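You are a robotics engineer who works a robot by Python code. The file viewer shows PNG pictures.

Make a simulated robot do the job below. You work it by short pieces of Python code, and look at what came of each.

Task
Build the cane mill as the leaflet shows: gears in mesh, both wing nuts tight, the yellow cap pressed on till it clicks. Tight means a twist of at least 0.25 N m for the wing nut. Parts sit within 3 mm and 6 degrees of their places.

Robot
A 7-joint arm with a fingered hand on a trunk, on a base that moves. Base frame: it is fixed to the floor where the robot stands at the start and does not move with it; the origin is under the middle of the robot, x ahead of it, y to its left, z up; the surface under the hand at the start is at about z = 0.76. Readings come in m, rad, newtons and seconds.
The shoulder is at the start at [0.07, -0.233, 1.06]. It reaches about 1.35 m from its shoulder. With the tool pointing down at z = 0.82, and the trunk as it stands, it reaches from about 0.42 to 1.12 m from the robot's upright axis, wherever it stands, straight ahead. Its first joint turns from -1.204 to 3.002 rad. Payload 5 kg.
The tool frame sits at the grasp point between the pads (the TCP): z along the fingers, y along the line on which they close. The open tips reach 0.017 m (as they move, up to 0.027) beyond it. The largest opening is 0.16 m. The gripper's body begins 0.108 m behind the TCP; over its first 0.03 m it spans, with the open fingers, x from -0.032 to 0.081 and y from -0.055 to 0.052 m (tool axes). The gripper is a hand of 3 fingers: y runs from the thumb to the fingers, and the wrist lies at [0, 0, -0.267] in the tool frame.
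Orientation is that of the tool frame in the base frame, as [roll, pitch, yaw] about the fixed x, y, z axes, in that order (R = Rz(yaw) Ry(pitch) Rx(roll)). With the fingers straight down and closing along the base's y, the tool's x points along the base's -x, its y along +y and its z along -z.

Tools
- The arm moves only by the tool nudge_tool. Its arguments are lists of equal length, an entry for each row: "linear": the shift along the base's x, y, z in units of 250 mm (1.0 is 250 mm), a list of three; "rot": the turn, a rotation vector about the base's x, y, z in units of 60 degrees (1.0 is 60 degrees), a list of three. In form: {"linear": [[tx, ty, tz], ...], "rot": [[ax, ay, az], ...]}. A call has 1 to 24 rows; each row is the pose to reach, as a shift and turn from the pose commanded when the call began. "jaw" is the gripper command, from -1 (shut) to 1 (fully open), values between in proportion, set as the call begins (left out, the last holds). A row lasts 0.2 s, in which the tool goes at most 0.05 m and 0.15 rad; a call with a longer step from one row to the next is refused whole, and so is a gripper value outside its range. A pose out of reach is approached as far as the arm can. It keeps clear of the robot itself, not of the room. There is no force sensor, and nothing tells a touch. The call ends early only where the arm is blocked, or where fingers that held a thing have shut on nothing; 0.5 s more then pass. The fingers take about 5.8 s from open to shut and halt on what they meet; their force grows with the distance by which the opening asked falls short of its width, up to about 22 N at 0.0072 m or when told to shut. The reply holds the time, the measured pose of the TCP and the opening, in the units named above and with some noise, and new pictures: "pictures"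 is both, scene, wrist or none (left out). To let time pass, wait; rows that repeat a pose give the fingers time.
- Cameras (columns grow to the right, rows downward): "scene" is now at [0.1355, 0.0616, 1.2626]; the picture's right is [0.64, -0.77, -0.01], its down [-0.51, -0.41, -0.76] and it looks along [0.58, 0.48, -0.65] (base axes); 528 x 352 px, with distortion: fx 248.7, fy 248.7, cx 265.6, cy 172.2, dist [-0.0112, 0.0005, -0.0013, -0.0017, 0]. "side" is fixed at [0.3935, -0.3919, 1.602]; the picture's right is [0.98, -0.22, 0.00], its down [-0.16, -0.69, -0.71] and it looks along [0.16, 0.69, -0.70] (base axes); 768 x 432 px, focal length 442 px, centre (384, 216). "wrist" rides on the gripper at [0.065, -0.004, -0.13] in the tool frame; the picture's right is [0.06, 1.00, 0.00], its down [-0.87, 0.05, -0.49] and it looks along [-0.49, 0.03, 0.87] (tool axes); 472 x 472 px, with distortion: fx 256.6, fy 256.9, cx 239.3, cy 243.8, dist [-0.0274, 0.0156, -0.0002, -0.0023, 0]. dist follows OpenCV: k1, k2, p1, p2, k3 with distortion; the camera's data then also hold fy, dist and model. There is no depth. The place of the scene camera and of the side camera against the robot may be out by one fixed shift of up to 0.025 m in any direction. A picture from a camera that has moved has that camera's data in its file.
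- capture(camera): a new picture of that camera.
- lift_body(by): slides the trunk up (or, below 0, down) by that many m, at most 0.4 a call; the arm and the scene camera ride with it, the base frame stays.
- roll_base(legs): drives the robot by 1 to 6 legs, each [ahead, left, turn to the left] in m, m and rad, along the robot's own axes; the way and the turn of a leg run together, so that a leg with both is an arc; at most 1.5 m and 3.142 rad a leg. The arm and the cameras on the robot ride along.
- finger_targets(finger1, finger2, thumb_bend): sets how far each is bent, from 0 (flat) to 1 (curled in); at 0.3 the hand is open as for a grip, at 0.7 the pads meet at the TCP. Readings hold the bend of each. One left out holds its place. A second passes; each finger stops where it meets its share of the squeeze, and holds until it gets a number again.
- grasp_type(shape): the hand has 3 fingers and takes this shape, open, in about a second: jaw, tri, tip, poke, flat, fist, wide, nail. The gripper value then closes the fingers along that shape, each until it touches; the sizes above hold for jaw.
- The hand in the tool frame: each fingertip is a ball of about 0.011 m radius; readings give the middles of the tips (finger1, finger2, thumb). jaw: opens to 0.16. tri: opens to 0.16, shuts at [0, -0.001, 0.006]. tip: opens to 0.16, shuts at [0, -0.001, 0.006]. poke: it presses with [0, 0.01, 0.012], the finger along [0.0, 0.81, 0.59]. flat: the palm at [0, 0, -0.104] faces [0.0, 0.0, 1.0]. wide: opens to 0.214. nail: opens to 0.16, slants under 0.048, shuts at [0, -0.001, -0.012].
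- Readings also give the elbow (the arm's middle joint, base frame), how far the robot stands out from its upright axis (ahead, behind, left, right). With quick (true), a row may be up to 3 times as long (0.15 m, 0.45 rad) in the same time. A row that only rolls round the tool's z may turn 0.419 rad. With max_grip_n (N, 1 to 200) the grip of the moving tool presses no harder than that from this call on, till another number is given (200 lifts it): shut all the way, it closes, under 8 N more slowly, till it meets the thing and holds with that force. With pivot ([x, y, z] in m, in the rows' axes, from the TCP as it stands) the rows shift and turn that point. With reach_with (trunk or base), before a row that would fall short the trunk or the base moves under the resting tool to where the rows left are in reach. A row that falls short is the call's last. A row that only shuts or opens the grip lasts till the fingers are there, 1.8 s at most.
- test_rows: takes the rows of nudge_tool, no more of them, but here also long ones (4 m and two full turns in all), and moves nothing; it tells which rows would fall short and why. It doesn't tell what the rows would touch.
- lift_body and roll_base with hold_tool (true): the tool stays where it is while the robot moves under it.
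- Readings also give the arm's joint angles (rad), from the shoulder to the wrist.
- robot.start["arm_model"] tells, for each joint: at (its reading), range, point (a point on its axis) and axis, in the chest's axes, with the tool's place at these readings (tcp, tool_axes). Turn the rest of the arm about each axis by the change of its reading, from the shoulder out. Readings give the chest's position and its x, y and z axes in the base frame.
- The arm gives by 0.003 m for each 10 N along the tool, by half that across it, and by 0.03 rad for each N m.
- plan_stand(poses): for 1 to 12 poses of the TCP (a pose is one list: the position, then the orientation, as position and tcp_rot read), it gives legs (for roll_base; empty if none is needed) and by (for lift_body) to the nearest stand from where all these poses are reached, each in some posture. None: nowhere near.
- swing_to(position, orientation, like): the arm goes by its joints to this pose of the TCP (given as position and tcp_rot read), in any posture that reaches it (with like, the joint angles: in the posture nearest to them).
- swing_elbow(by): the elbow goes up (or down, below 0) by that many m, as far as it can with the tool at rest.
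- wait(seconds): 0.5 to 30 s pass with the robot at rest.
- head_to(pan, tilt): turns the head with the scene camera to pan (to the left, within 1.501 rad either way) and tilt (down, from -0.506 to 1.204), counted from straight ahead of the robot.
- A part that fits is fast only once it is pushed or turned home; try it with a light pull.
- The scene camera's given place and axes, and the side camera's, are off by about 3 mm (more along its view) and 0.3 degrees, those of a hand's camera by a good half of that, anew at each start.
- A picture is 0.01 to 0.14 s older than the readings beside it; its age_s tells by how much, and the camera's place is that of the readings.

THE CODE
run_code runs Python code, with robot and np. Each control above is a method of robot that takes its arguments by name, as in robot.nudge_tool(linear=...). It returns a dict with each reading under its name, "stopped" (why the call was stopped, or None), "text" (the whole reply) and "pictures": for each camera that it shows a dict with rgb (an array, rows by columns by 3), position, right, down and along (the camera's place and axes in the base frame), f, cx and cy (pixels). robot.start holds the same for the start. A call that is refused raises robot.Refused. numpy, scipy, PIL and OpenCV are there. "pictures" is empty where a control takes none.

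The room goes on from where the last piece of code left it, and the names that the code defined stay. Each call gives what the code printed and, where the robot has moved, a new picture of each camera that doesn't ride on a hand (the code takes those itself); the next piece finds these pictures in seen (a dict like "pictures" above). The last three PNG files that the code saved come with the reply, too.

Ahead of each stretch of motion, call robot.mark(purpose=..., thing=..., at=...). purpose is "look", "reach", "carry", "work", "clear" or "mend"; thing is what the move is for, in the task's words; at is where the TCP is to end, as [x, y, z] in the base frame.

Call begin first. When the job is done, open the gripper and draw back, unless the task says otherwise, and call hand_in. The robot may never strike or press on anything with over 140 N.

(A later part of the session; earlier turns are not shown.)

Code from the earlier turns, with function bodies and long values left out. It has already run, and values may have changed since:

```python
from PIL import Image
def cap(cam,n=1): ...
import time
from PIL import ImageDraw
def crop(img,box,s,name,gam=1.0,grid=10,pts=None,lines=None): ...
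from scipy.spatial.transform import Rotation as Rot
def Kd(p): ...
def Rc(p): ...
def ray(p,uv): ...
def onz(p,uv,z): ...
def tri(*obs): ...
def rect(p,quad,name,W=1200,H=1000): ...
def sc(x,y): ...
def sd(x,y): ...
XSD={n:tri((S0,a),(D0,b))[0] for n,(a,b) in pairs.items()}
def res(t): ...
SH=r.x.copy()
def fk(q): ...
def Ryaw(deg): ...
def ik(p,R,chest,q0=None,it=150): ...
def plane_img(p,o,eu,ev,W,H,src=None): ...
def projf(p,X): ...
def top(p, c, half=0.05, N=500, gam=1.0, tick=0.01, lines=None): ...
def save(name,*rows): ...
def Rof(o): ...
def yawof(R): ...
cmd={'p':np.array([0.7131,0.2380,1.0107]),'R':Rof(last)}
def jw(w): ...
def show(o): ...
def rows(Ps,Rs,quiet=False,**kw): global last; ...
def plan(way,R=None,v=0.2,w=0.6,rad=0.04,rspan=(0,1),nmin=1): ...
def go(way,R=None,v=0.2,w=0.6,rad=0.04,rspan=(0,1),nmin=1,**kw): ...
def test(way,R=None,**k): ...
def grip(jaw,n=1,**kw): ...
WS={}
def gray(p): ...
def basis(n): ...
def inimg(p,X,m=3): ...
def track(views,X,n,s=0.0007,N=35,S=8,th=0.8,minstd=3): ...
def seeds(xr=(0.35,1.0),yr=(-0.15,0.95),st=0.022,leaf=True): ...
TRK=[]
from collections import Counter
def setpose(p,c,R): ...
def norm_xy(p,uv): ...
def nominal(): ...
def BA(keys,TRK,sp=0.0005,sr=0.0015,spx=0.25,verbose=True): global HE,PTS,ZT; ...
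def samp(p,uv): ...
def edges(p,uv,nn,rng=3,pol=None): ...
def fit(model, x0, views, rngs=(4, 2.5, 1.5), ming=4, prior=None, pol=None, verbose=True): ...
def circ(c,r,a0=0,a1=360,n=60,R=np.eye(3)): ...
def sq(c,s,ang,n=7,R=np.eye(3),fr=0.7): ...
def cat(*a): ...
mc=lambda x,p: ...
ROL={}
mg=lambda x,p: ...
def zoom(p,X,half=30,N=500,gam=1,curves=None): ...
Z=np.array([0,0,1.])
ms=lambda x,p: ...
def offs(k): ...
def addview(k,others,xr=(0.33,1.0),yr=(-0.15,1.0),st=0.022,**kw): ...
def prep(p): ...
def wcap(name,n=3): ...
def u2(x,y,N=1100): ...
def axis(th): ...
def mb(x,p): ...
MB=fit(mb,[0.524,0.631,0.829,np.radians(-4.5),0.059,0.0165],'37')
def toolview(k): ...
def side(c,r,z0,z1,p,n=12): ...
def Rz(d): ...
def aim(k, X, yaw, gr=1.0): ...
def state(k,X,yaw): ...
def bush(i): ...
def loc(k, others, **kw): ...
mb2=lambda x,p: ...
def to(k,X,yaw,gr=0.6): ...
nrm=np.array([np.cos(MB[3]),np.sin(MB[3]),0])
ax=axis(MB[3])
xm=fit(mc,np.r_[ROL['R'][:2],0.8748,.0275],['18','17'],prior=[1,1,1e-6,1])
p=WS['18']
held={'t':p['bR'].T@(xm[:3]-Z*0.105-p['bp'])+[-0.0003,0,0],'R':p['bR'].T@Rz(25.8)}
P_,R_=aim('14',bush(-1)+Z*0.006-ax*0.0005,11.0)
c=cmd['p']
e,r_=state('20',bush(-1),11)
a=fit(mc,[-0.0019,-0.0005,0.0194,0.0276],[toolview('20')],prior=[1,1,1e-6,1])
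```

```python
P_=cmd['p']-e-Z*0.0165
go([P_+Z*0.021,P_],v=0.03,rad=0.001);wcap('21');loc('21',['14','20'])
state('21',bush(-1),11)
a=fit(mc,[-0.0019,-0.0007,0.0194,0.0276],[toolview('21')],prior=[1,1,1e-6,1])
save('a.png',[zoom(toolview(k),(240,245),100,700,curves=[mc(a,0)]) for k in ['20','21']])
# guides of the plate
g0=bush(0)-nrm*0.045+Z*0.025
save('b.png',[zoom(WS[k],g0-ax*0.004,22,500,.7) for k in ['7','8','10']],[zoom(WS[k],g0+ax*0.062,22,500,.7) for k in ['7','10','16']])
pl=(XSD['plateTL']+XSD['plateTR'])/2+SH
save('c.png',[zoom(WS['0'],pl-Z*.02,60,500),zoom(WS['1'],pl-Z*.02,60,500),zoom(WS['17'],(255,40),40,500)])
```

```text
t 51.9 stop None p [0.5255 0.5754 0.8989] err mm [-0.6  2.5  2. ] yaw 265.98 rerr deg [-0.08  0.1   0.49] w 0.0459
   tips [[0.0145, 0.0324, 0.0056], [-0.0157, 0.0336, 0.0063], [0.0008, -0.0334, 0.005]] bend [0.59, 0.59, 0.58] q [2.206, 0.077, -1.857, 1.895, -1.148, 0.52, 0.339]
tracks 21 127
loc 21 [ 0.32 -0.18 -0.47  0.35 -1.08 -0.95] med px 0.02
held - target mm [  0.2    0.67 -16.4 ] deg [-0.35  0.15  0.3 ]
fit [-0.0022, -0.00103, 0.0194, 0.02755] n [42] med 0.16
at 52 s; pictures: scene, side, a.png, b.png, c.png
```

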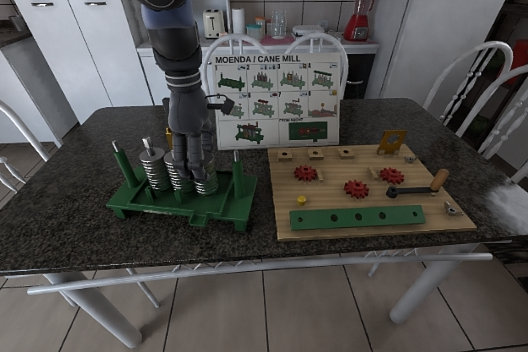

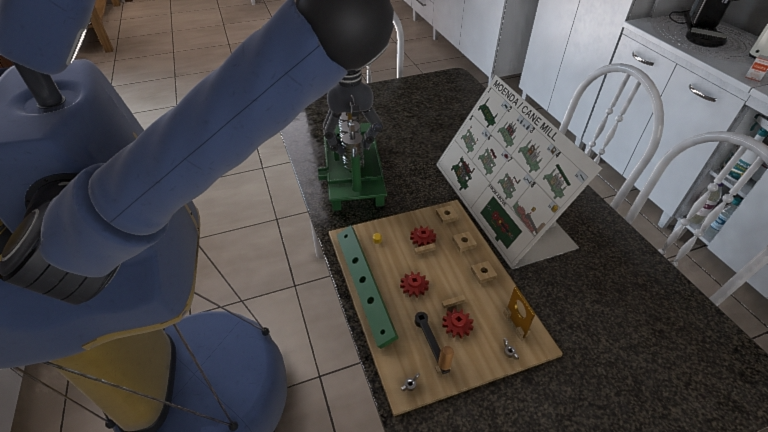

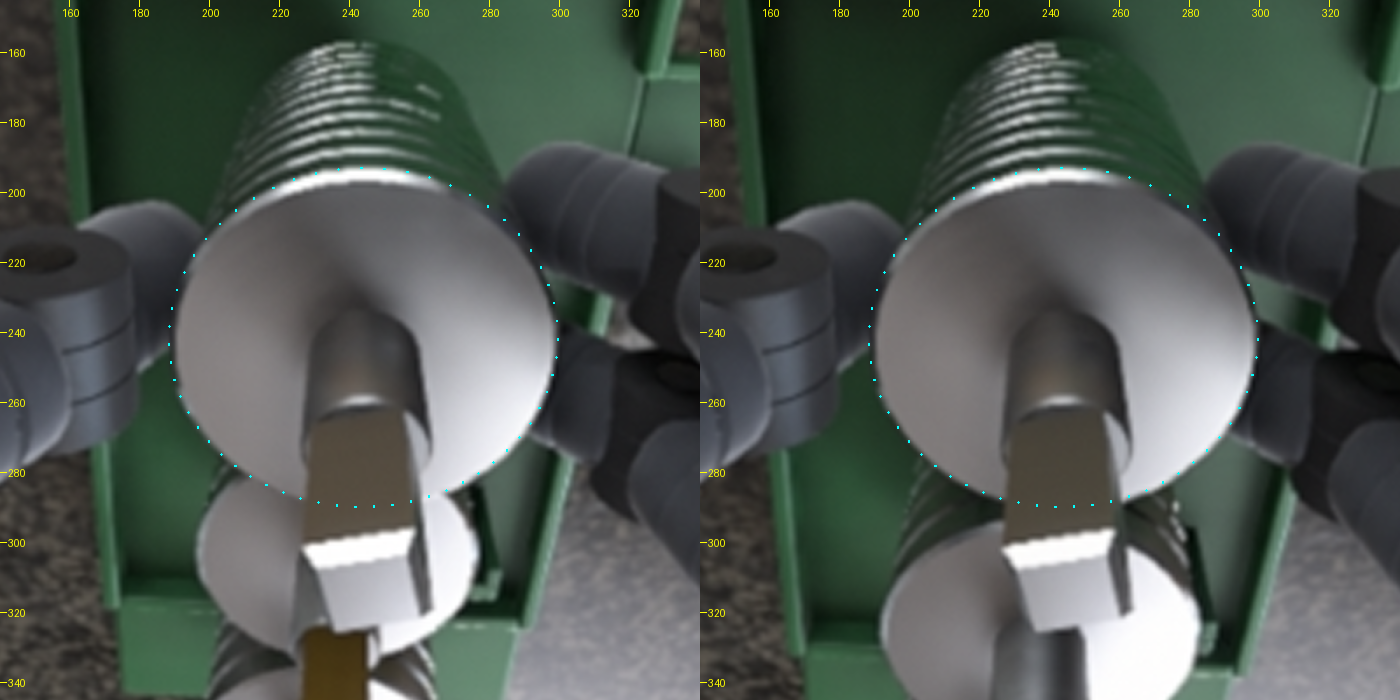

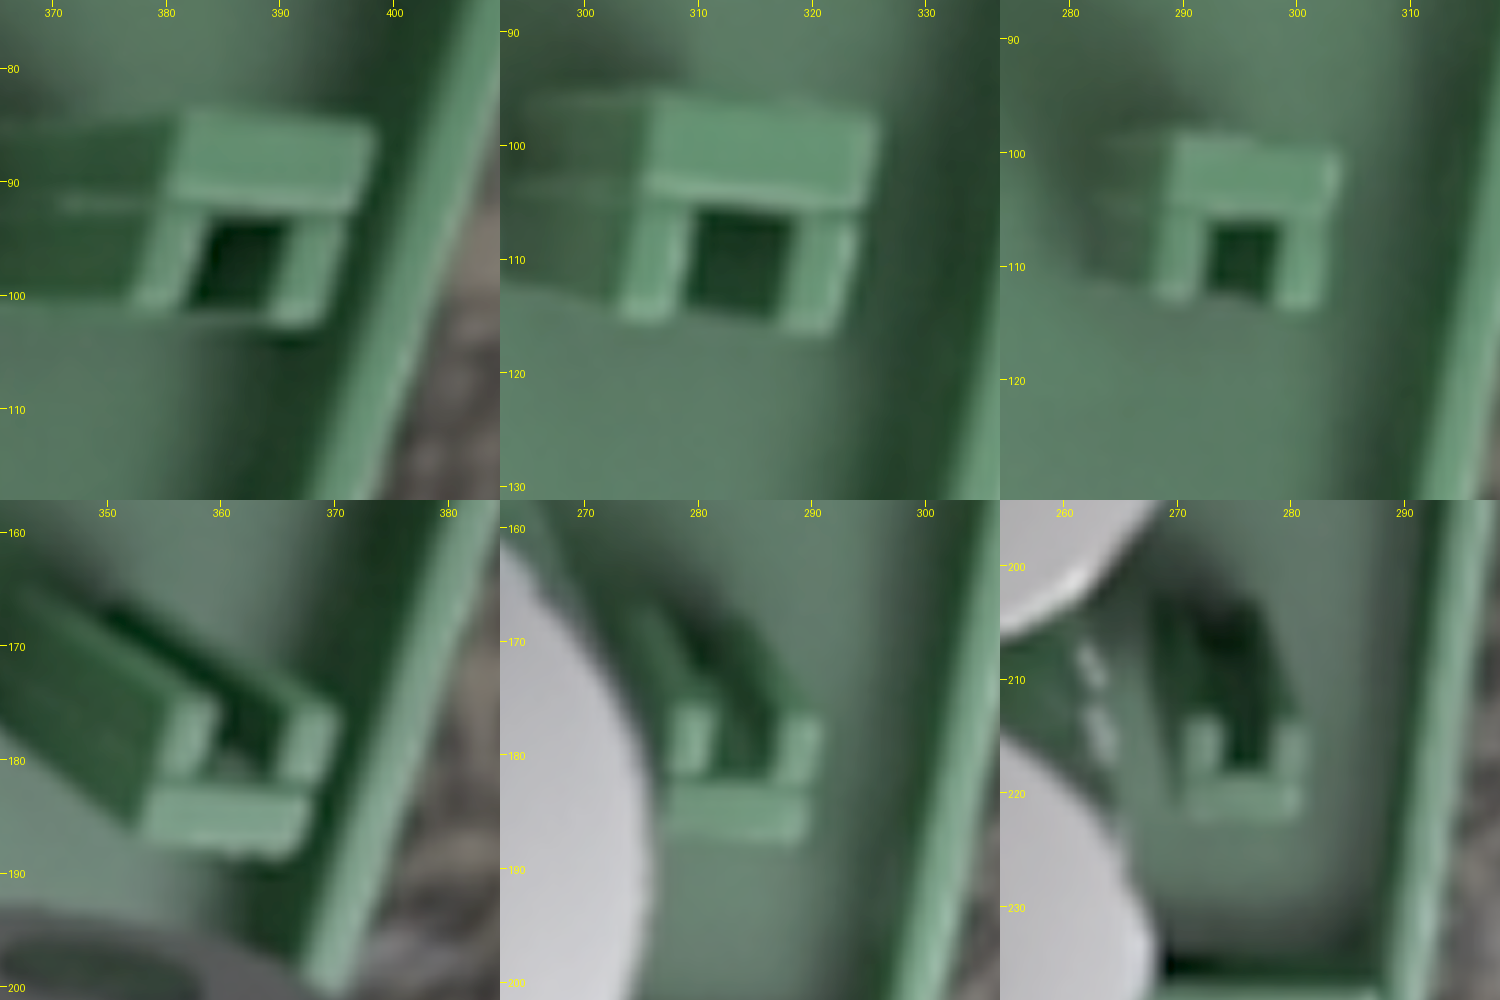

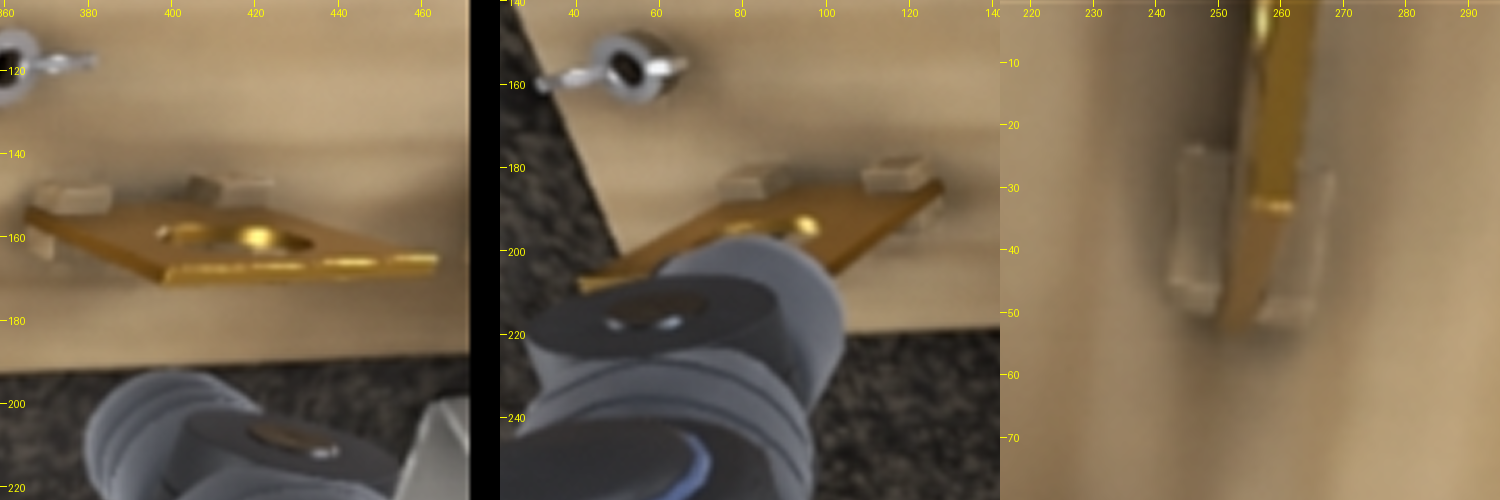

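```python
robot.mark(purpose='clear',thing='right roller',at=list(cmd['p']+Z*0.10))
grip(jw(0.075),quiet=True)
go(cmd['p']+Z*0.10,v=0.15);wcap('22');loc('22',['16','14','20'])
for i in (-1,0,1):
    xl=fit(mc,np.r_[bush(i)+Z*.088,0.0274],['22'],prior=[1,1,1,1e-6]);print((xl[:3]-bush(i))*1e3)
print(tri((WS['0'],(463,166)),(WS['17'],(258.8,33))),tri((WS['0'],(398.5,169.7)),(WS['1'],(41.5,208.5))))
robot.mark(purpose='reach',thing='feed plate',at=[0.771,0.041,0.856])
P_,R_=to('17',[0.771,0.041,0.90],276.4)
go([[0.62,0.46,1.01],[0.76,0.10,0.96],P_],R_,v=0.25,rad=0.08,jaw=jw(0.03));wcap('23');loc('23',['0','1','11','17'])
save('a.png',[zoom(WS['22'],(236,236),236,1000,gam=.8)])
save('b.png',[zoom(WS['23'],(236,236),236,1000,gam=.8)])
```

```text
t 54.7 stop None p [0.5256 0.5737 0.9983] err mm [-0.5  0.8  1.4] yaw 265.75 rerr deg [-0.03 -0.02  0.26] w 0.0745
   tips [[0.0153, 0.0484, 0.0059], [-0.0153, 0.0477, 0.006], [-0.0005, -0.0492, 0.0055]] bend [0.51, 0.52, 0.51] q [2.327, 0.093, -1.819, 1.829, -1.203, 0.677, 0.269]
tracks 22 235
loc 22 [ 0.04 -1.18  0.23  0.75  0.52  0.91] med px 0.023
fit [0.5233, 0.57265, 0.91881, 0.0274] n [60] med 0.15
[ 0.2695  0.3327 89.314 ]
fit [0.52715, 0.62923, 0.91993, 0.0274] n [54] med 0.16
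[-0.4487 -0.8279 90.435 ]
fit [0.53211, 0.6863, 0.91992, 0.0274] n [52] med 0.15
[-0.0528 -1.5031 90.4333]
(array([0.7652, 0.0772, 0.8596]), [0.0002, 0.0002]) (array([0.7737, 0.0082, 0.8594]), [0.0001, 0.0001])
t 58.4 stop None p [0.7712 0.042  0.9001] err mm [-0.8  2.8  1.2] yaw 276.69 rerr deg [ 0.1  -0.05  0.2 ] w 0.0302
   tips [[0.0147, 0.0259, 0.0056], [-0.0157, 0.0263, 0.0076], [0.0001, -0.0269, 0.0037]] bend [0.63, 0.62, 0.62] q [2.283, 0.623, -2.367, 1.566, -1.239, 0.552, -0.88]
tracks 23 102
loc 23 [-0.1  -0.33 -0.08  1.14  0.44 -0.42] med px 0.061
at 58 s; pictures: scene, side, a.png, b.png
```

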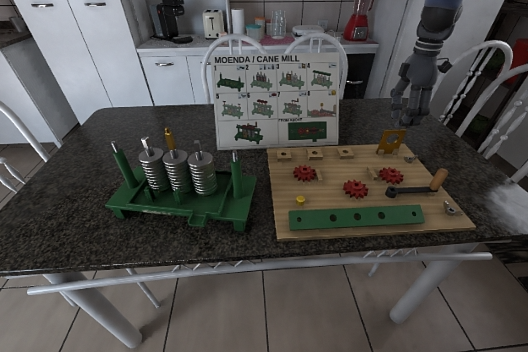

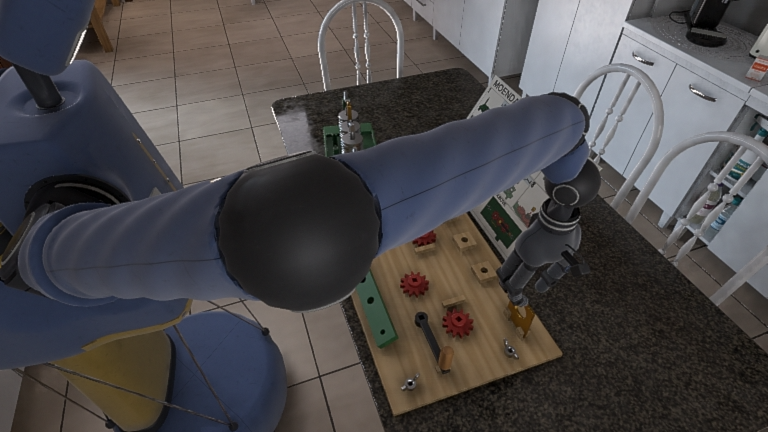

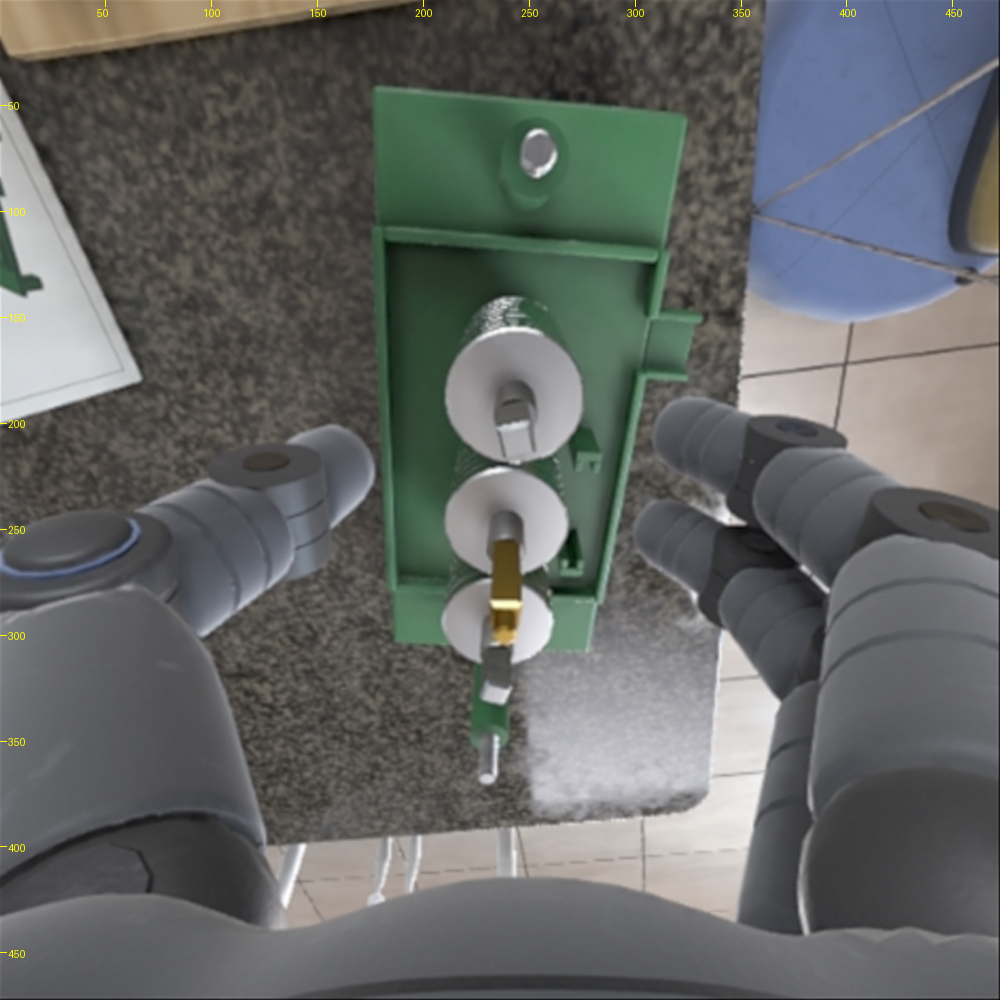

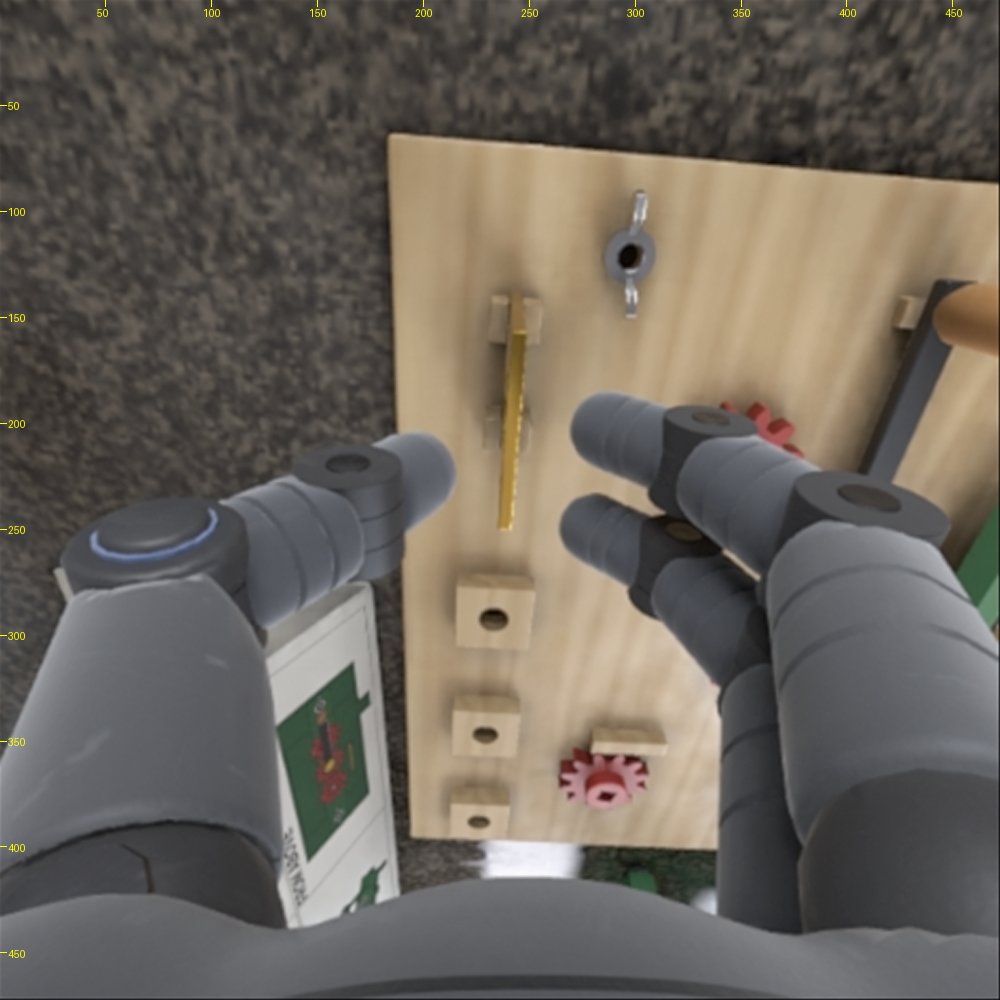

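```python
def allBA(**k):
    cnt=Counter(j for t,o in TRK for j in o);t0=time.time();BA([j for j in WS if cnt[j]>5],TRK,**k);print('time',time.time()-t0)
allBA(verbose=4)
MB=fit(mb,MB,['3','7']);print(np.degrees(MB[3]));nrm=np.array([np.cos(MB[3]),np.sin(MB[3]),0]);ax=axis(MB[3])
def seg(a,b,n=8,fr=0.12):
    a=np.array(a);b=np.array(b);t=np.linspace(fr,1-fr,n)[:,None];return a+(b-a)*t,np.tile((b-a)/np.linalg.norm(b-a),(n,1))
def mill(n,a,z): return np.r_[(MB[:3]+nrm*n+ax*a)[:2],z]
def unmill(X): return np.array([(X-MB[:3])@nrm,(X-MB[:3])@ax,X[2]])
def mgd(x,p):
    n,a,z,w,L,wo=x;o=[]
    for s in(-1,1):
        for t in(-1,1): o.append(seg(mill(n+t*w/2,a+s*L/2,z),mill(n+t*w/2,a+s*(L/2-.007),z),4,.25))
        o.append(seg(mill(n-w/2,a+s*L/2,z),mill(n+w/2,a+s*L/2,z),4,.25))
        for t in(-1,1): o.append(seg(mill(n+t*wo/2,a+s*(L/2+.005),z),mill(n+t*wo/2,a+s*(L/2-.007),z),4,.2))
    return cat(*o)
X1=tri((WS['7'],(387.3,92.7)),(WS['8'],(314,105.6)),(WS['10'],(295.7,106)))[0];X2=tri((WS['7'],(361.5,182.5)),(WS['10'],(283.8,182.3)),(WS['16'],(276,218.3)))[0];print(unmill(X1),unmill(X2))
m_=(unmill(X1)+unmill(X2))/2
GD=fit(mgd,[m_[0],m_[1],m_[2],.0065,np.linalg.norm(X1-X2),.0145],['7','10','16'],rngs=(2,1.5))
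def mpl(x,p):
    c=x[:3];u=axis(x[3]);n=np.cross(u,Z);w=x[4]/2;t=x[5]/2
    return cat(seg(c+u*w+n*t,c-u*w+n*t,12),seg(c+u*w-n*t,c-u*w-n*t,12),seg(c+u*w+n*t,c+u*w-n*t,4,.3),seg(c-u*w+n*t,c-u*w-n*t,4,.3))
A_=tri((WS['0'],(463,166)),(WS['17'],(258.8,33)),(WS['23'],(238.3,249.7)));B_=tri((WS['0'],(398.5,169.7)),(WS['1'],(41.5,208.5)),(WS['23'],(244.5,156.5)));print(A_,B_)
PL=fit(mpl,np.r_[(A_[0]+B_[0])/2,np.radians(6.5),.07,.004],['0','23'],rngs=(2,1.5));print(np.degrees(PL[3]))
print('board',tri((WS['0'],(319.5,193.5)),(WS['23'],(183,62.5))))
save('a.png',[zoom(WS['23'],PL[:3]-Z*.02,65,700,curves=[mpl(PL,0),mpl(PL-[0,0,.088,0,0,0],0)]),zoom(WS['0'],PL[:3]-Z*.02,65,700,curves=[mpl(PL,0),mpl(PL-[0,0,.088,0,0,0],0)])])
q=toolview('23')
def vplane(q,y,half=0.06,N=700,c=(0.03,0.02)):
    s=2*half/N;im=Image.fromarray(plane_img(q,[c[0],y,c[1]],[s,0,0],[0,0,-s],N,N));d=ImageDraw.Draw(im)
    for i in range(-12,13):
        u=(N-1)/2+(i*.01-c[0])/s;v=(N-1)/2-(i*.01-c[1])/s
        d.line([(u,0),(u,N)],fill=(120,120,0));d.line([(0,v),(N,v)],fill=(120,120,0));d.text((u+2,2),str(i*10),fill=(255,255,0));d.text((2,v+2),str(i*10),fill=(255,255,0))
    return np.array(im)
save('b.png',[vplane(q,0),vplane(q,-0.012)])
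```

```text
HE mm/mrad [-1.1608 -0.1089 -0.1062  2.2152  0.3294  0.2014] sd [0.2273 0.2279 1.9428 0.3711 0.3349 0.4854 1.9454] ZT 0.7602977304041817 med px 0.03190926399123142
20 397 vs cam [ 1.8  0.7  0.2 -0.8 -0.5 -1.5] vs tcp [-0.7  1.2  0.6 -0.3 -1.  -0.3]
21 127 vs cam [ 0.8  1.  -0.6  0.3 -1.7 -0.4] vs tcp [-0.1 -0.9 -0.1 -0.2 -1.  -2. ]
22 235 vs cam [-0.4 -1.3  0.3  0.4  0.  -0.4] vs tcp [ 0.6 -0.4  0.5  0.3  0.5  1.9]
23 102 vs cam [0.1 0.3 0.3 0.2 1.4 0.2] vs tcp [-0.1 -1.  -0.5  1.2  0.1 -0.9]
time 3.900668144226074
fit [0.52794, 0.63055, 0.82949, -0.07989, 0.05799, 0.01616] n [118, 104] med 0.13
-4.577284910059052
[-0.0445 -0.0061  0.854 ] [-0.0448  0.065   0.8548]
fit [-0.04457, 0.02949, 0.85464, 0.00611, 0.07133, 0.01364] n [40, 38, 40] med 0.1
(array([0.7657, 0.0773, 0.8597]), [0.0005, 0.0002, 0.0003]) (array([0.774 , 0.0084, 0.8595]), [0.0002, 0.0001, 0.0002])
fit [0.77016, 0.04498, 0.85699, 0.10616, 0.07127, 0.00496] n [27, 26] med 0.12
6.082598277963319
board (array([ 0.8348, -0.041 ,  0.7675]), [0.0003, 0.0003])
at 58 s; pictures: a.png, b.png
```

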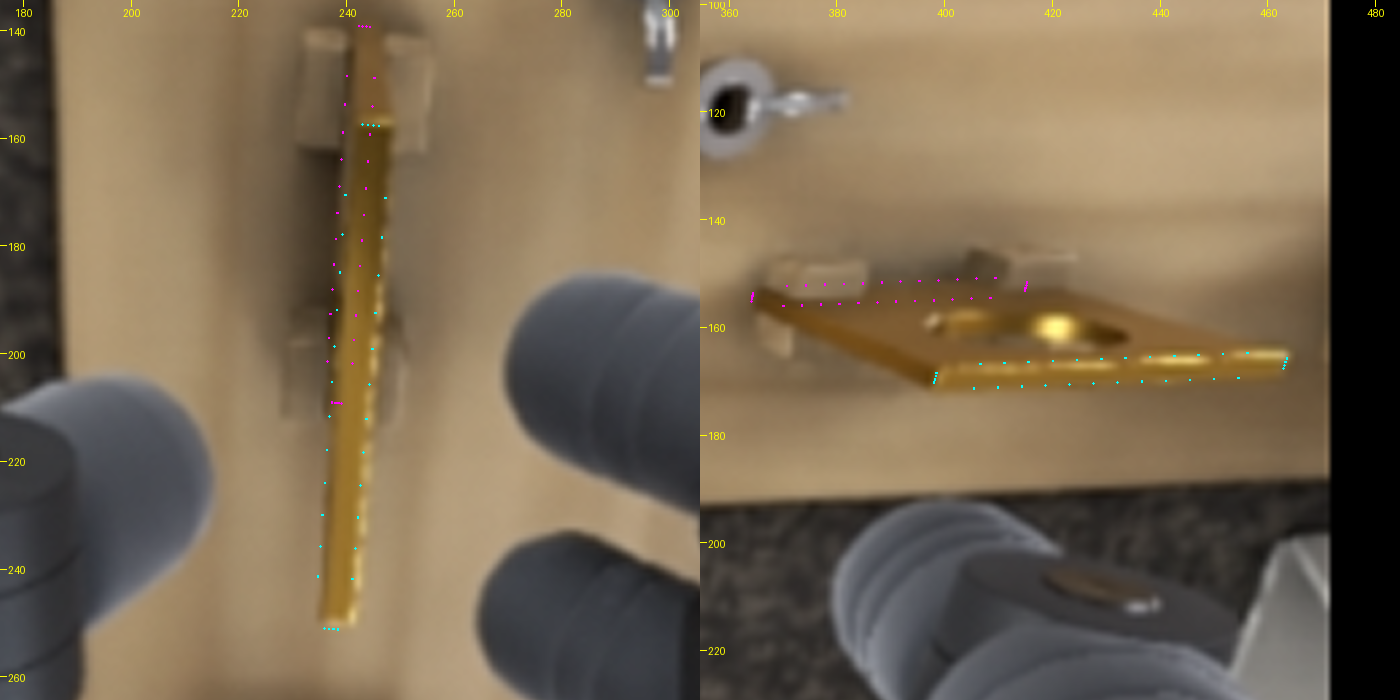

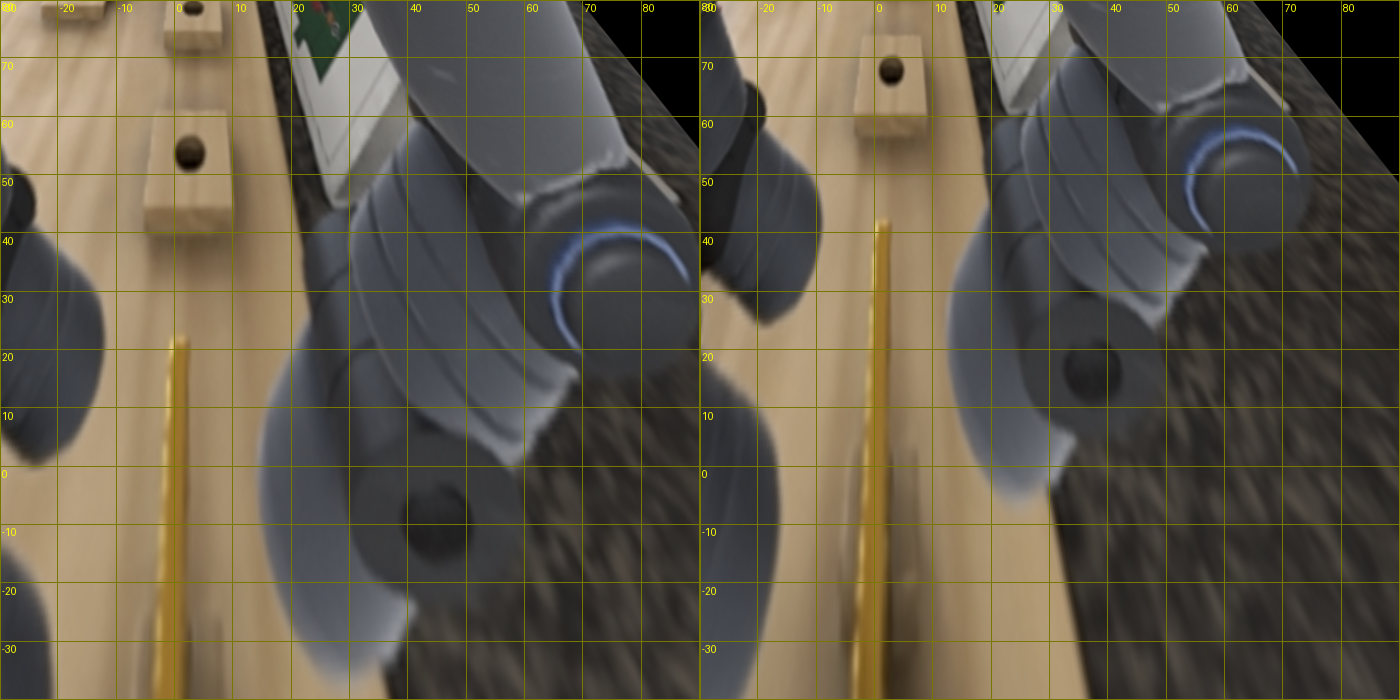

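```python
PL=fit(mpl,np.r_[(A_[0]+B_[0])/2,np.radians(6.6),.0695,.004],['0','23'],rngs=(1.5,1),prior=[1,1,1e-6,1,1,1e-4]);print(np.degrees(PL[3]))
P_,R_=to('23',PL[:3]+Ryaw(276.6)@[0,0.0002,0.0003],276.6)
go([P_+Z*.02,P_],R_,v=0.08,rspan=(0,.5));wcap('24');loc('24',['0','17','23'])
p=WS['24'];print(p['bR'].T@(PL[:3]-p['bp']))
def mpl2(x,p):
    # top centre, yaw, width, thickness, lean about long axis, roll about normal
    c=x[:3];R=Rot.from_euler('ZYX',[x[3],x[6],x[7]]).as_matrix();n,u,k=R.T;w=x[4]/2;t=x[5]/2;H=0.0915
    return cat(seg(c+u*w+n*t,c-u*w+n*t,16),seg(c+u*w-n*t,c-u*w-n*t,16),seg(c+u*w+n*t,c+u*w-n*t,5,.3),seg(c-u*w+n*t,c-u*w-n*t,5,.3),
      seg(c-u*w+n*t,c-u*w+n*t-k*H,12),seg(c-u*w-n*t,c-u*w-n*t-k*H,12),seg(c-u*w+n*t-k*H,c-u*w-n*t-k*H,5,.3))
PL2=fit(mpl2,np.r_[PL,0,0],['24','23'],rngs=(1.5,1),prior=[1,1,2e-4,1,1,1e-4,1,1e-6]);print(np.degrees(PL2[[3,6,7]]))
save('a.png',[zoom(WS['24'],(243,205),85,900,curves=[mpl2(PL2,0)])])
```

```text
fit [0.7703, 0.04246, 0.85959, 0.10887, 0.06953, 0.004] n [23, 30] med 0.07
6.237678128732496
t 59.5 stop None p [0.7695 0.0414 0.8595] err mm [-1.5  0.9  0.9] yaw 276.69 rerr deg [ 0.06 -0.18  0.18] w 0.0302
   tips [[0.0147, 0.0259, 0.0056], [-0.0157, 0.0263, 0.0076], [0.0001, -0.0269, 0.0037]] bend [0.63, 0.62, 0.62] q [2.234, 0.639, -2.36, 1.587, -1.208, 0.503, -0.853]
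tracks 24 53
loc 24 [ 0.41  0.31 -0.93  0.08  0.03 -0.32] med px 0.031
[-0.0002 -0.0001 -0.0006]
fit [0.77008, 0.04249, 0.85959, 0.10454, 0.06947, 0.00401, -0.0011, 0.0] n [54, 56] med 0.16
[ 5.9898 -0.0628  0.    ]
at 59 s; pictures: scene, side, a.png
```

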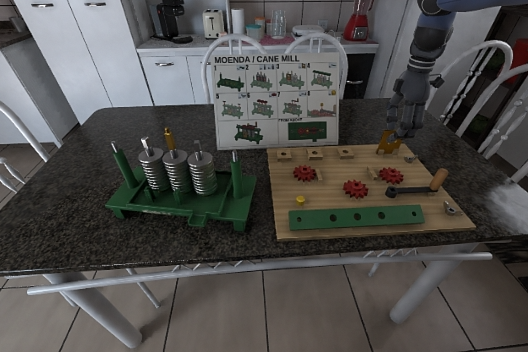

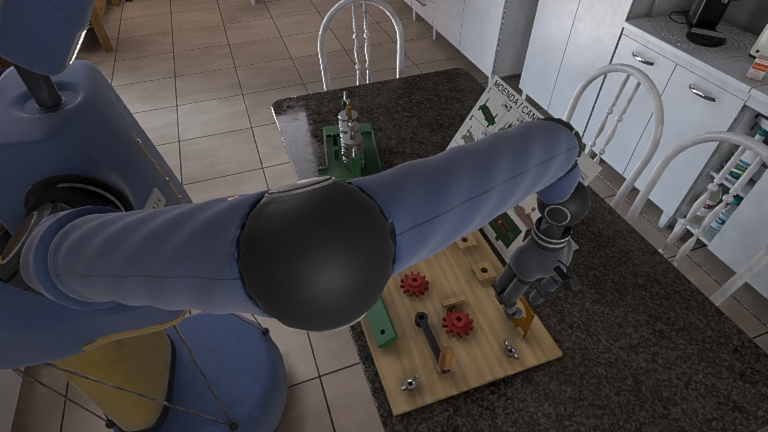

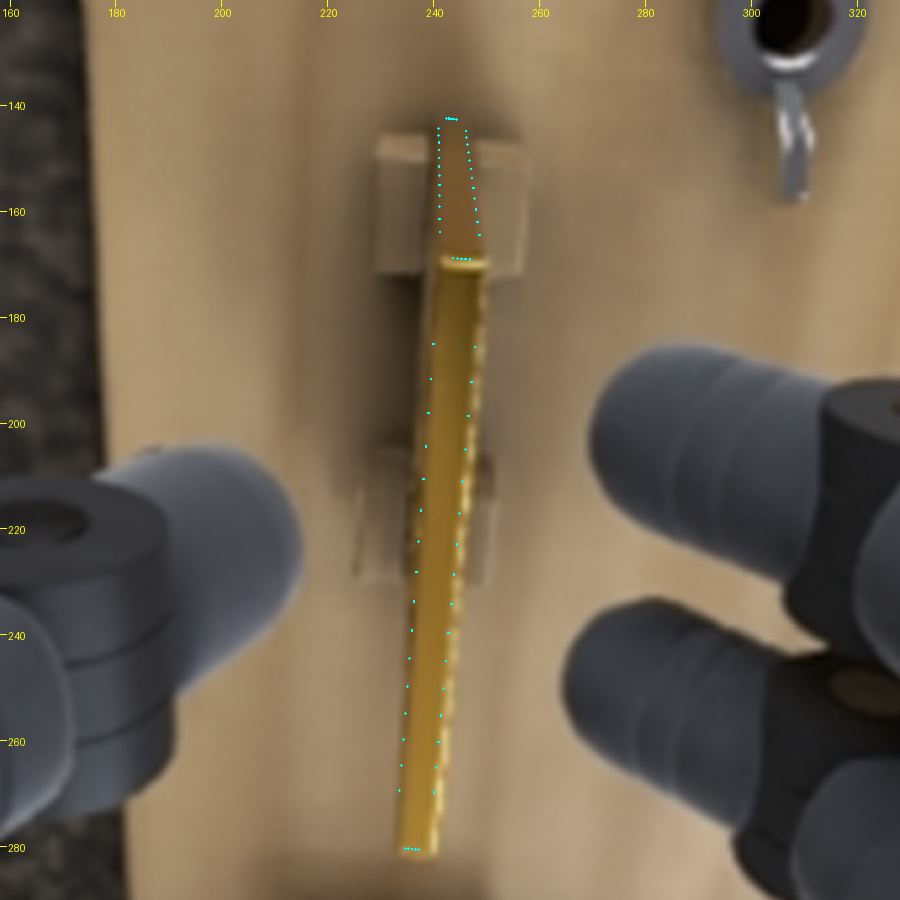

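```python
grip(-1);wcap('25')
robot.mark(purpose='carry',thing='feed plate',at=list(mill(GD[0],GD[1],0.915)))
go(cmd['p']+Z*0.06,v=0.07);wcap('26')
for k in ['24','25','26']:
    q=toolview(k);x=fit(mpl2,[0,0,0.0006,0,.0695,.004,0,0],[q],rngs=(3,1.5,1),prior=[1,1,1e-4,1,1e-5,1e-4,1,1]);print(np.degrees(x[[3,6,7]]))
save('a.png',[zoom(toolview(k),(243,210),85,700,curves=[mpl2(x,0)]) for k in ['25','26']])
save('b.png',[vplane(q,-0.012)])
```

```text
t 61.7 stop None p [0.7717 0.0424 0.8595] err mm [0.7 1.9 0.9] yaw 276.69 rerr deg [ 0.11 -0.12  0.18] w 0.0001
   tips [[0.0147, 0.0102, 0.0057], [-0.015, 0.0096, 0.0057], [-0.0001, -0.0109, 0.0044]] bend [0.7, 0.7, 0.7] q [2.234, 0.637, -2.36, 1.583, -1.21, 0.504, -0.855]
t 63.8 stop None p [0.7713 0.041  0.9189] err mm [0.3 0.5 0.3] yaw 276.69 rerr deg [ 0.12 -0.18  0.18] w 0.0001
   tips [[0.0147, 0.0102, 0.0057], [-0.015, 0.0096, 0.0057], [-0.0001, -0.0109, 0.0044]] bend [0.7, 0.7, 0.7] q [2.304, 0.614, -2.365, 1.552, -1.265, 0.574, -0.895]
fit [-0.00017, -0.0009, 0.0006, 0.00026, 0.0695, 0.004, -0.00333, -0.18279] n [48] med 0.12
[  0.0147  -0.1905 -10.473 ]
fit [-0.00014, 0.00078, 0.0006, -0.02471, 0.0695, 0.00401, -0.00559, 0.00046] n [54] med 0.1
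[-1.4157 -0.3205  0.0264]
fit [-0.00114, -0.00346, 0.0006, 0.0273, 0.0695, 0.004, -0.03902, -0.14875] n [34] med 0.14
[ 1.5643 -2.2359 -8.5227]
at 64 s; pictures: scene, side, a.png, b.png
```

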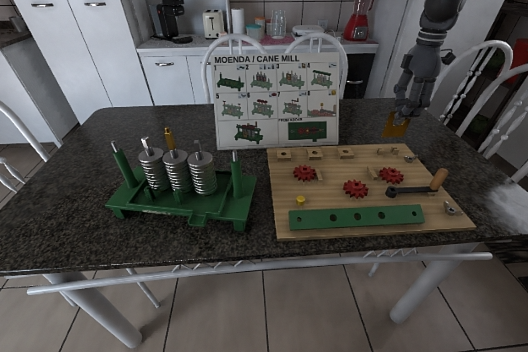

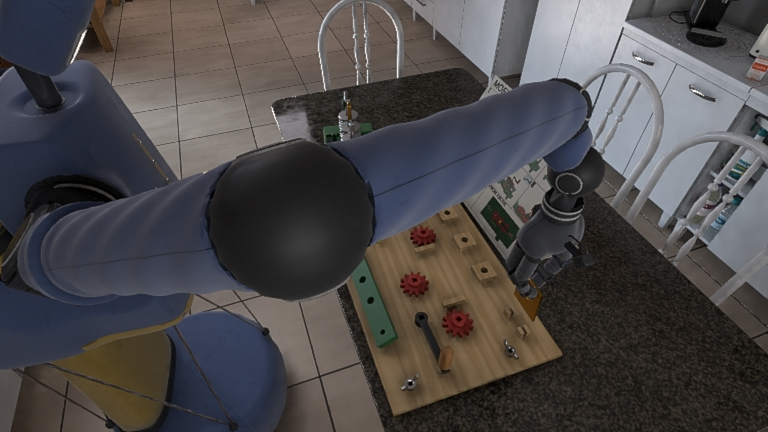

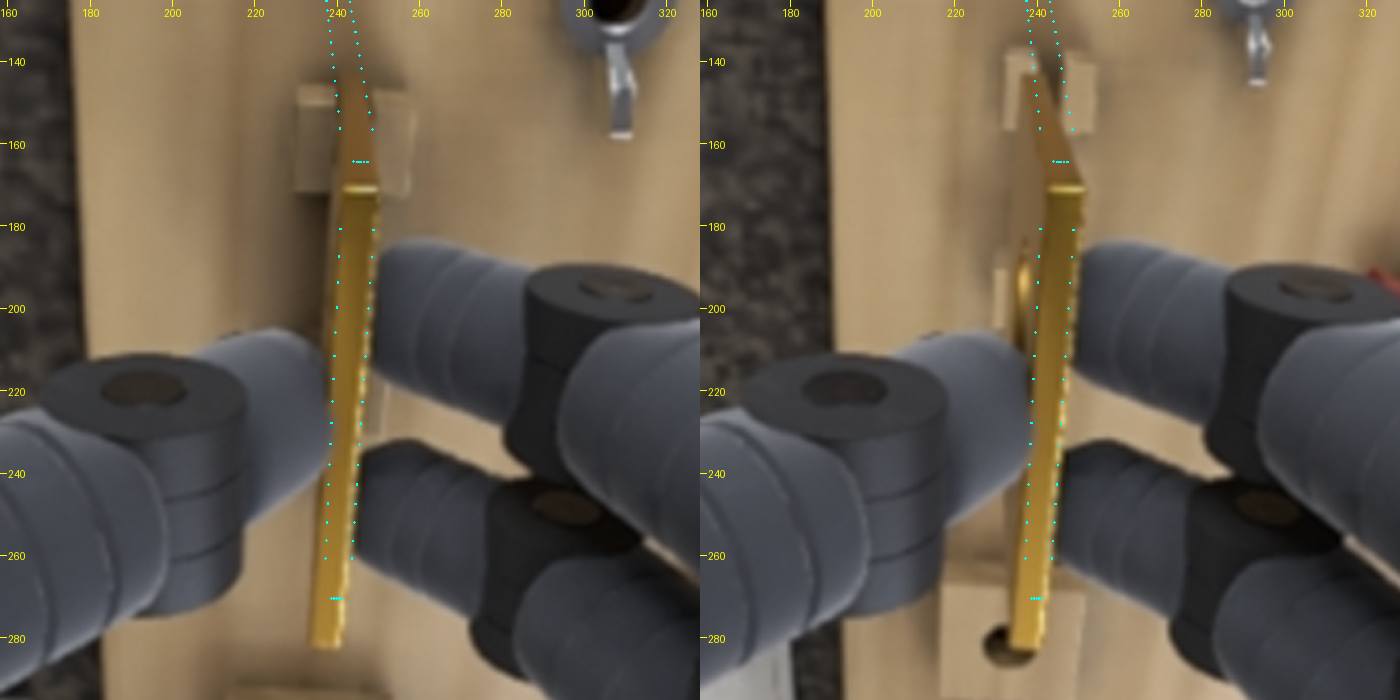

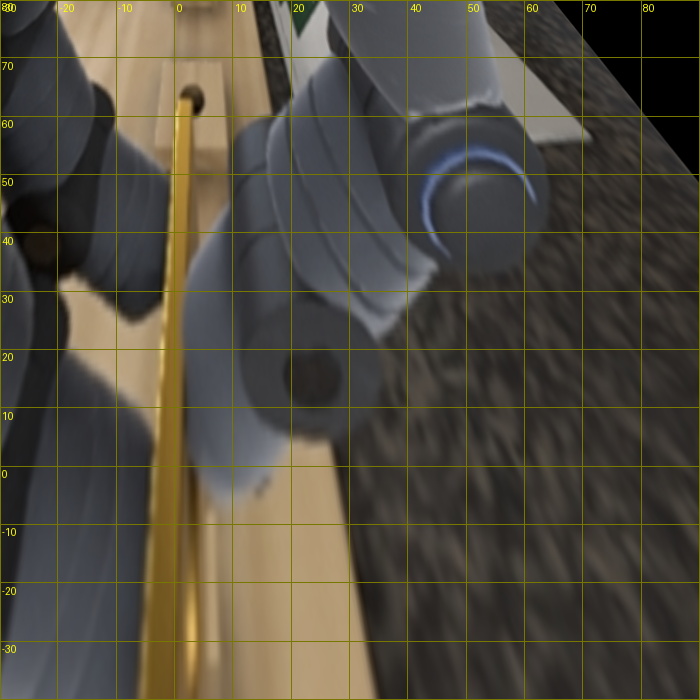

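```python
q=toolview('26');xp=fit(mpl2,[-0.0005,0.0008,0.0006,-.028,.0695,.004,-.055,0],[q],rngs=(1.5,1),prior=[1,1,1e-5,1,1e-5,1e-4,1,1e-3],ming=3);print(np.degrees(xp[[3,6,7]]))
def heldplate(x):
    R=Rot.from_euler('ZYX',[x[3],x[6],x[7]]).as_matrix();R0=Ryaw(270)
    return {'t':R0.T@(x[:3]-R[:,2]*.0915),'R':R0.T@R}
held=heldplate(xp);print(held['t'])
MY=np.degrees(MB[3]);slot=mill(GD[0],GD[1],GD[2])
P_,R_=aim('8',slot+Z*0.006,MY,gr=0.5);print(P_)
c=cmd['p']
go([[0.72,0.14,1.03],[0.46,0.42,1.06],[0.455,0.58,1.05],P_+Z*0.05-nrm*0.012,P_],R_,v=0.22,rad=0.08,rspan=(.1,.8));wcap('27');loc('27',['8','10','14','16'])
q=toolview('27');xp=fit(mpl2,xp,[q],rngs=(1.5,1),prior=[1,1,1e-5,1,1e-5,1e-4,1,1e-2],ming=3);print(np.degrees(xp[[3,6,7]]))
held=heldplate(xp);print(held['t']);e,r_=state('27',slot,MY)
save('a.png',[zoom(q,(243,210),85,750,curves=[mpl2(xp,0)]),zoom(WS['27'],(243,145),30,750,.7,curves=[mgd(GD,0)])])
```

```text
fit [-0.00079, 0.00076, 0.0006, -0.02485, 0.0695, 0.004, -0.04865, 3e-05] n [44] med 0.11
[-1.4239 -2.7875  0.0014]
[-0.0007 -0.0037  0.0908]
[0.487  0.6608 0.9516]
t 69.2 stop None p [0.4862 0.6624 0.953 ] err mm [-0.8  1.6  1.4] yaw 266.84 rerr deg [-0.02  0.06  0.01] w 0.0001
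   tips [[0.0147, 0.0102, 0.0057], [-0.015, 0.0096, 0.0057], [-0.0001, -0.0109, 0.0044]] bend [0.7, 0.7, 0.7] q [2.299, -0.056, -1.824, 1.777, -1.093, 0.689, 0.387]
tracks 27 111
loc 27 [ 0.47  0.24  0.26  1.09 -0.94 -0.93] med px 0.021
fit [-0.00094, 0.00067, 0.0006, -0.01654, 0.0695, 0.00399, -0.05676, 0.00011] n [35] med 0.04
[-0.9479 -3.252   0.0066]
[-0.0006 -0.0043  0.0908]
held - target mm [ 0.66 -0.73  7.71] deg [-0.13 -0.54  0.45]
at 69 s; pictures: scene, side, a.png
```

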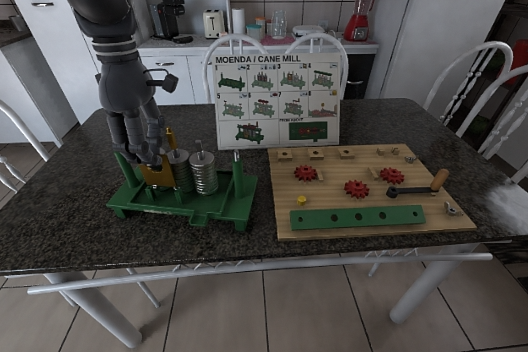

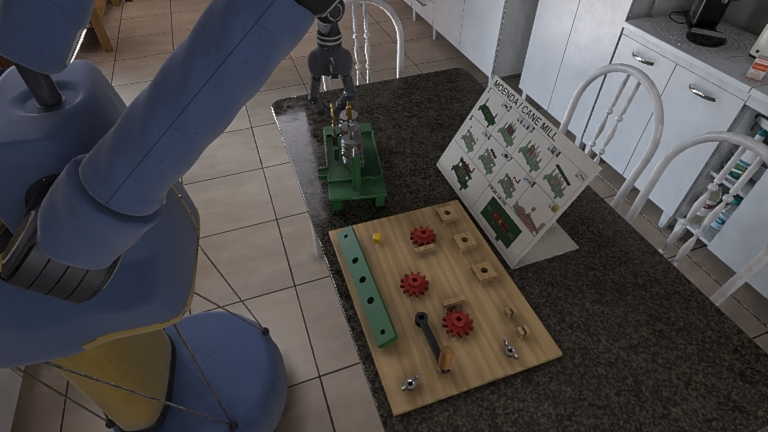

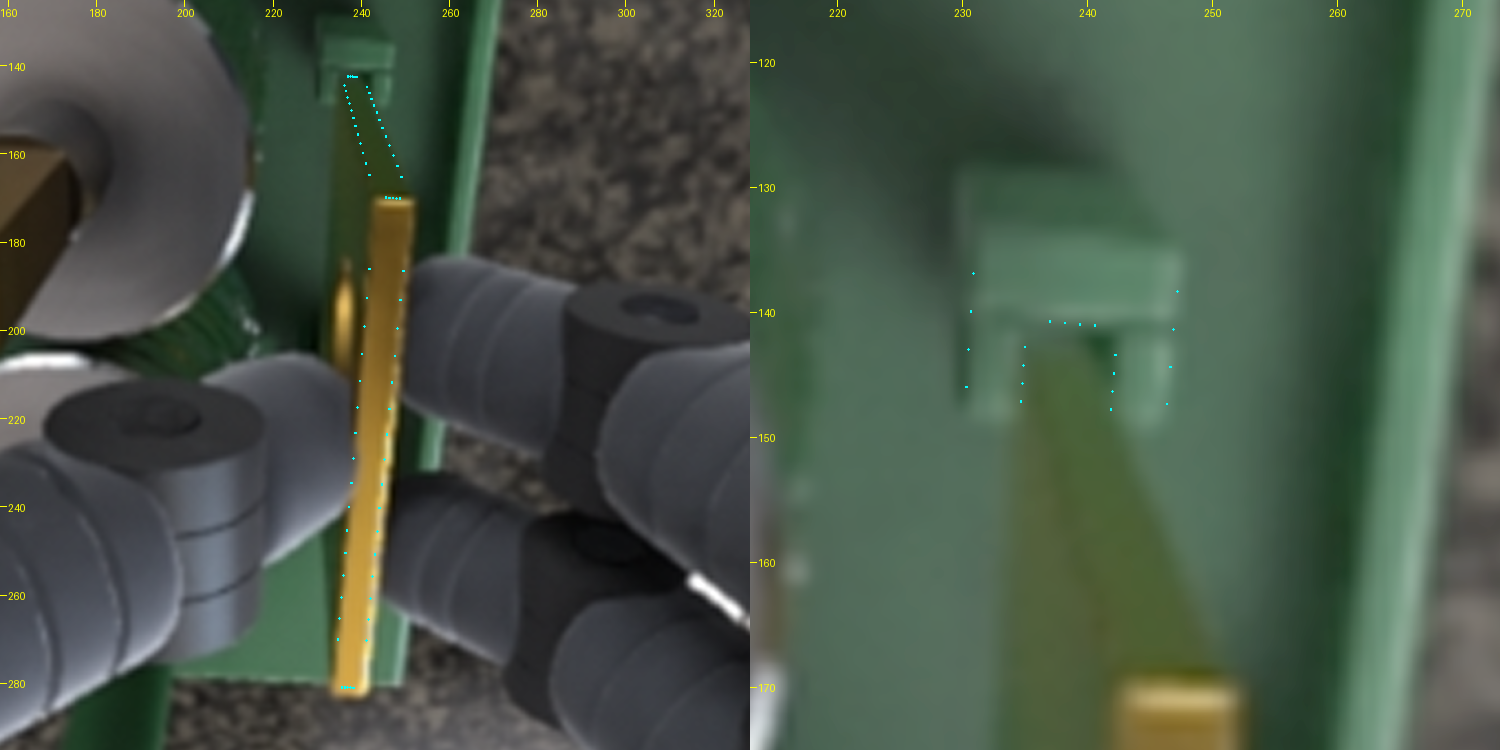

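```python
P_=cmd['p']-e+Z*0.002
go(P_,v=0.02,nmin=2);wcap('28');loc('28',['8','10','27'])
e,r_=state('28',slot,MY)
p=WS['28']
def world(k,C):
    p=WS[k];return (C[0]@Ryaw(270))@p['bR'].T+p['bp']
save('a.png',[zoom(toolview('28'),(243,210),85,750,curves=[mpl2(xp,0)]),zoom(p,(240,145),18,750,.7,curves=[mgd(GD,0),world('28',mpl2(xp,0))])])
```

```text
t 70.1 stop None p [0.4875 0.6631 0.9469] err mm [1.2 1.6 1. ] yaw 266.84 rerr deg [-0.02  0.06  0.01] w 0.0001
   tips [[0.0147, 0.0102, 0.0057], [-0.015, 0.0096, 0.0057], [-0.0001, -0.0109, 0.0044]] bend [0.7, 0.7, 0.7] q [2.292, -0.058, -1.824, 1.778, -1.091, 0.682, 0.391]
tracks 28 196
loc 28 [-0.56  0.26  0.4  -0.08 -0.7   0.22] med px 0.039
held - target mm [0.6  0.09 2.58] deg [-0.14 -0.52  0.45]
at 70 s; pictures: scene, side, a.png
```

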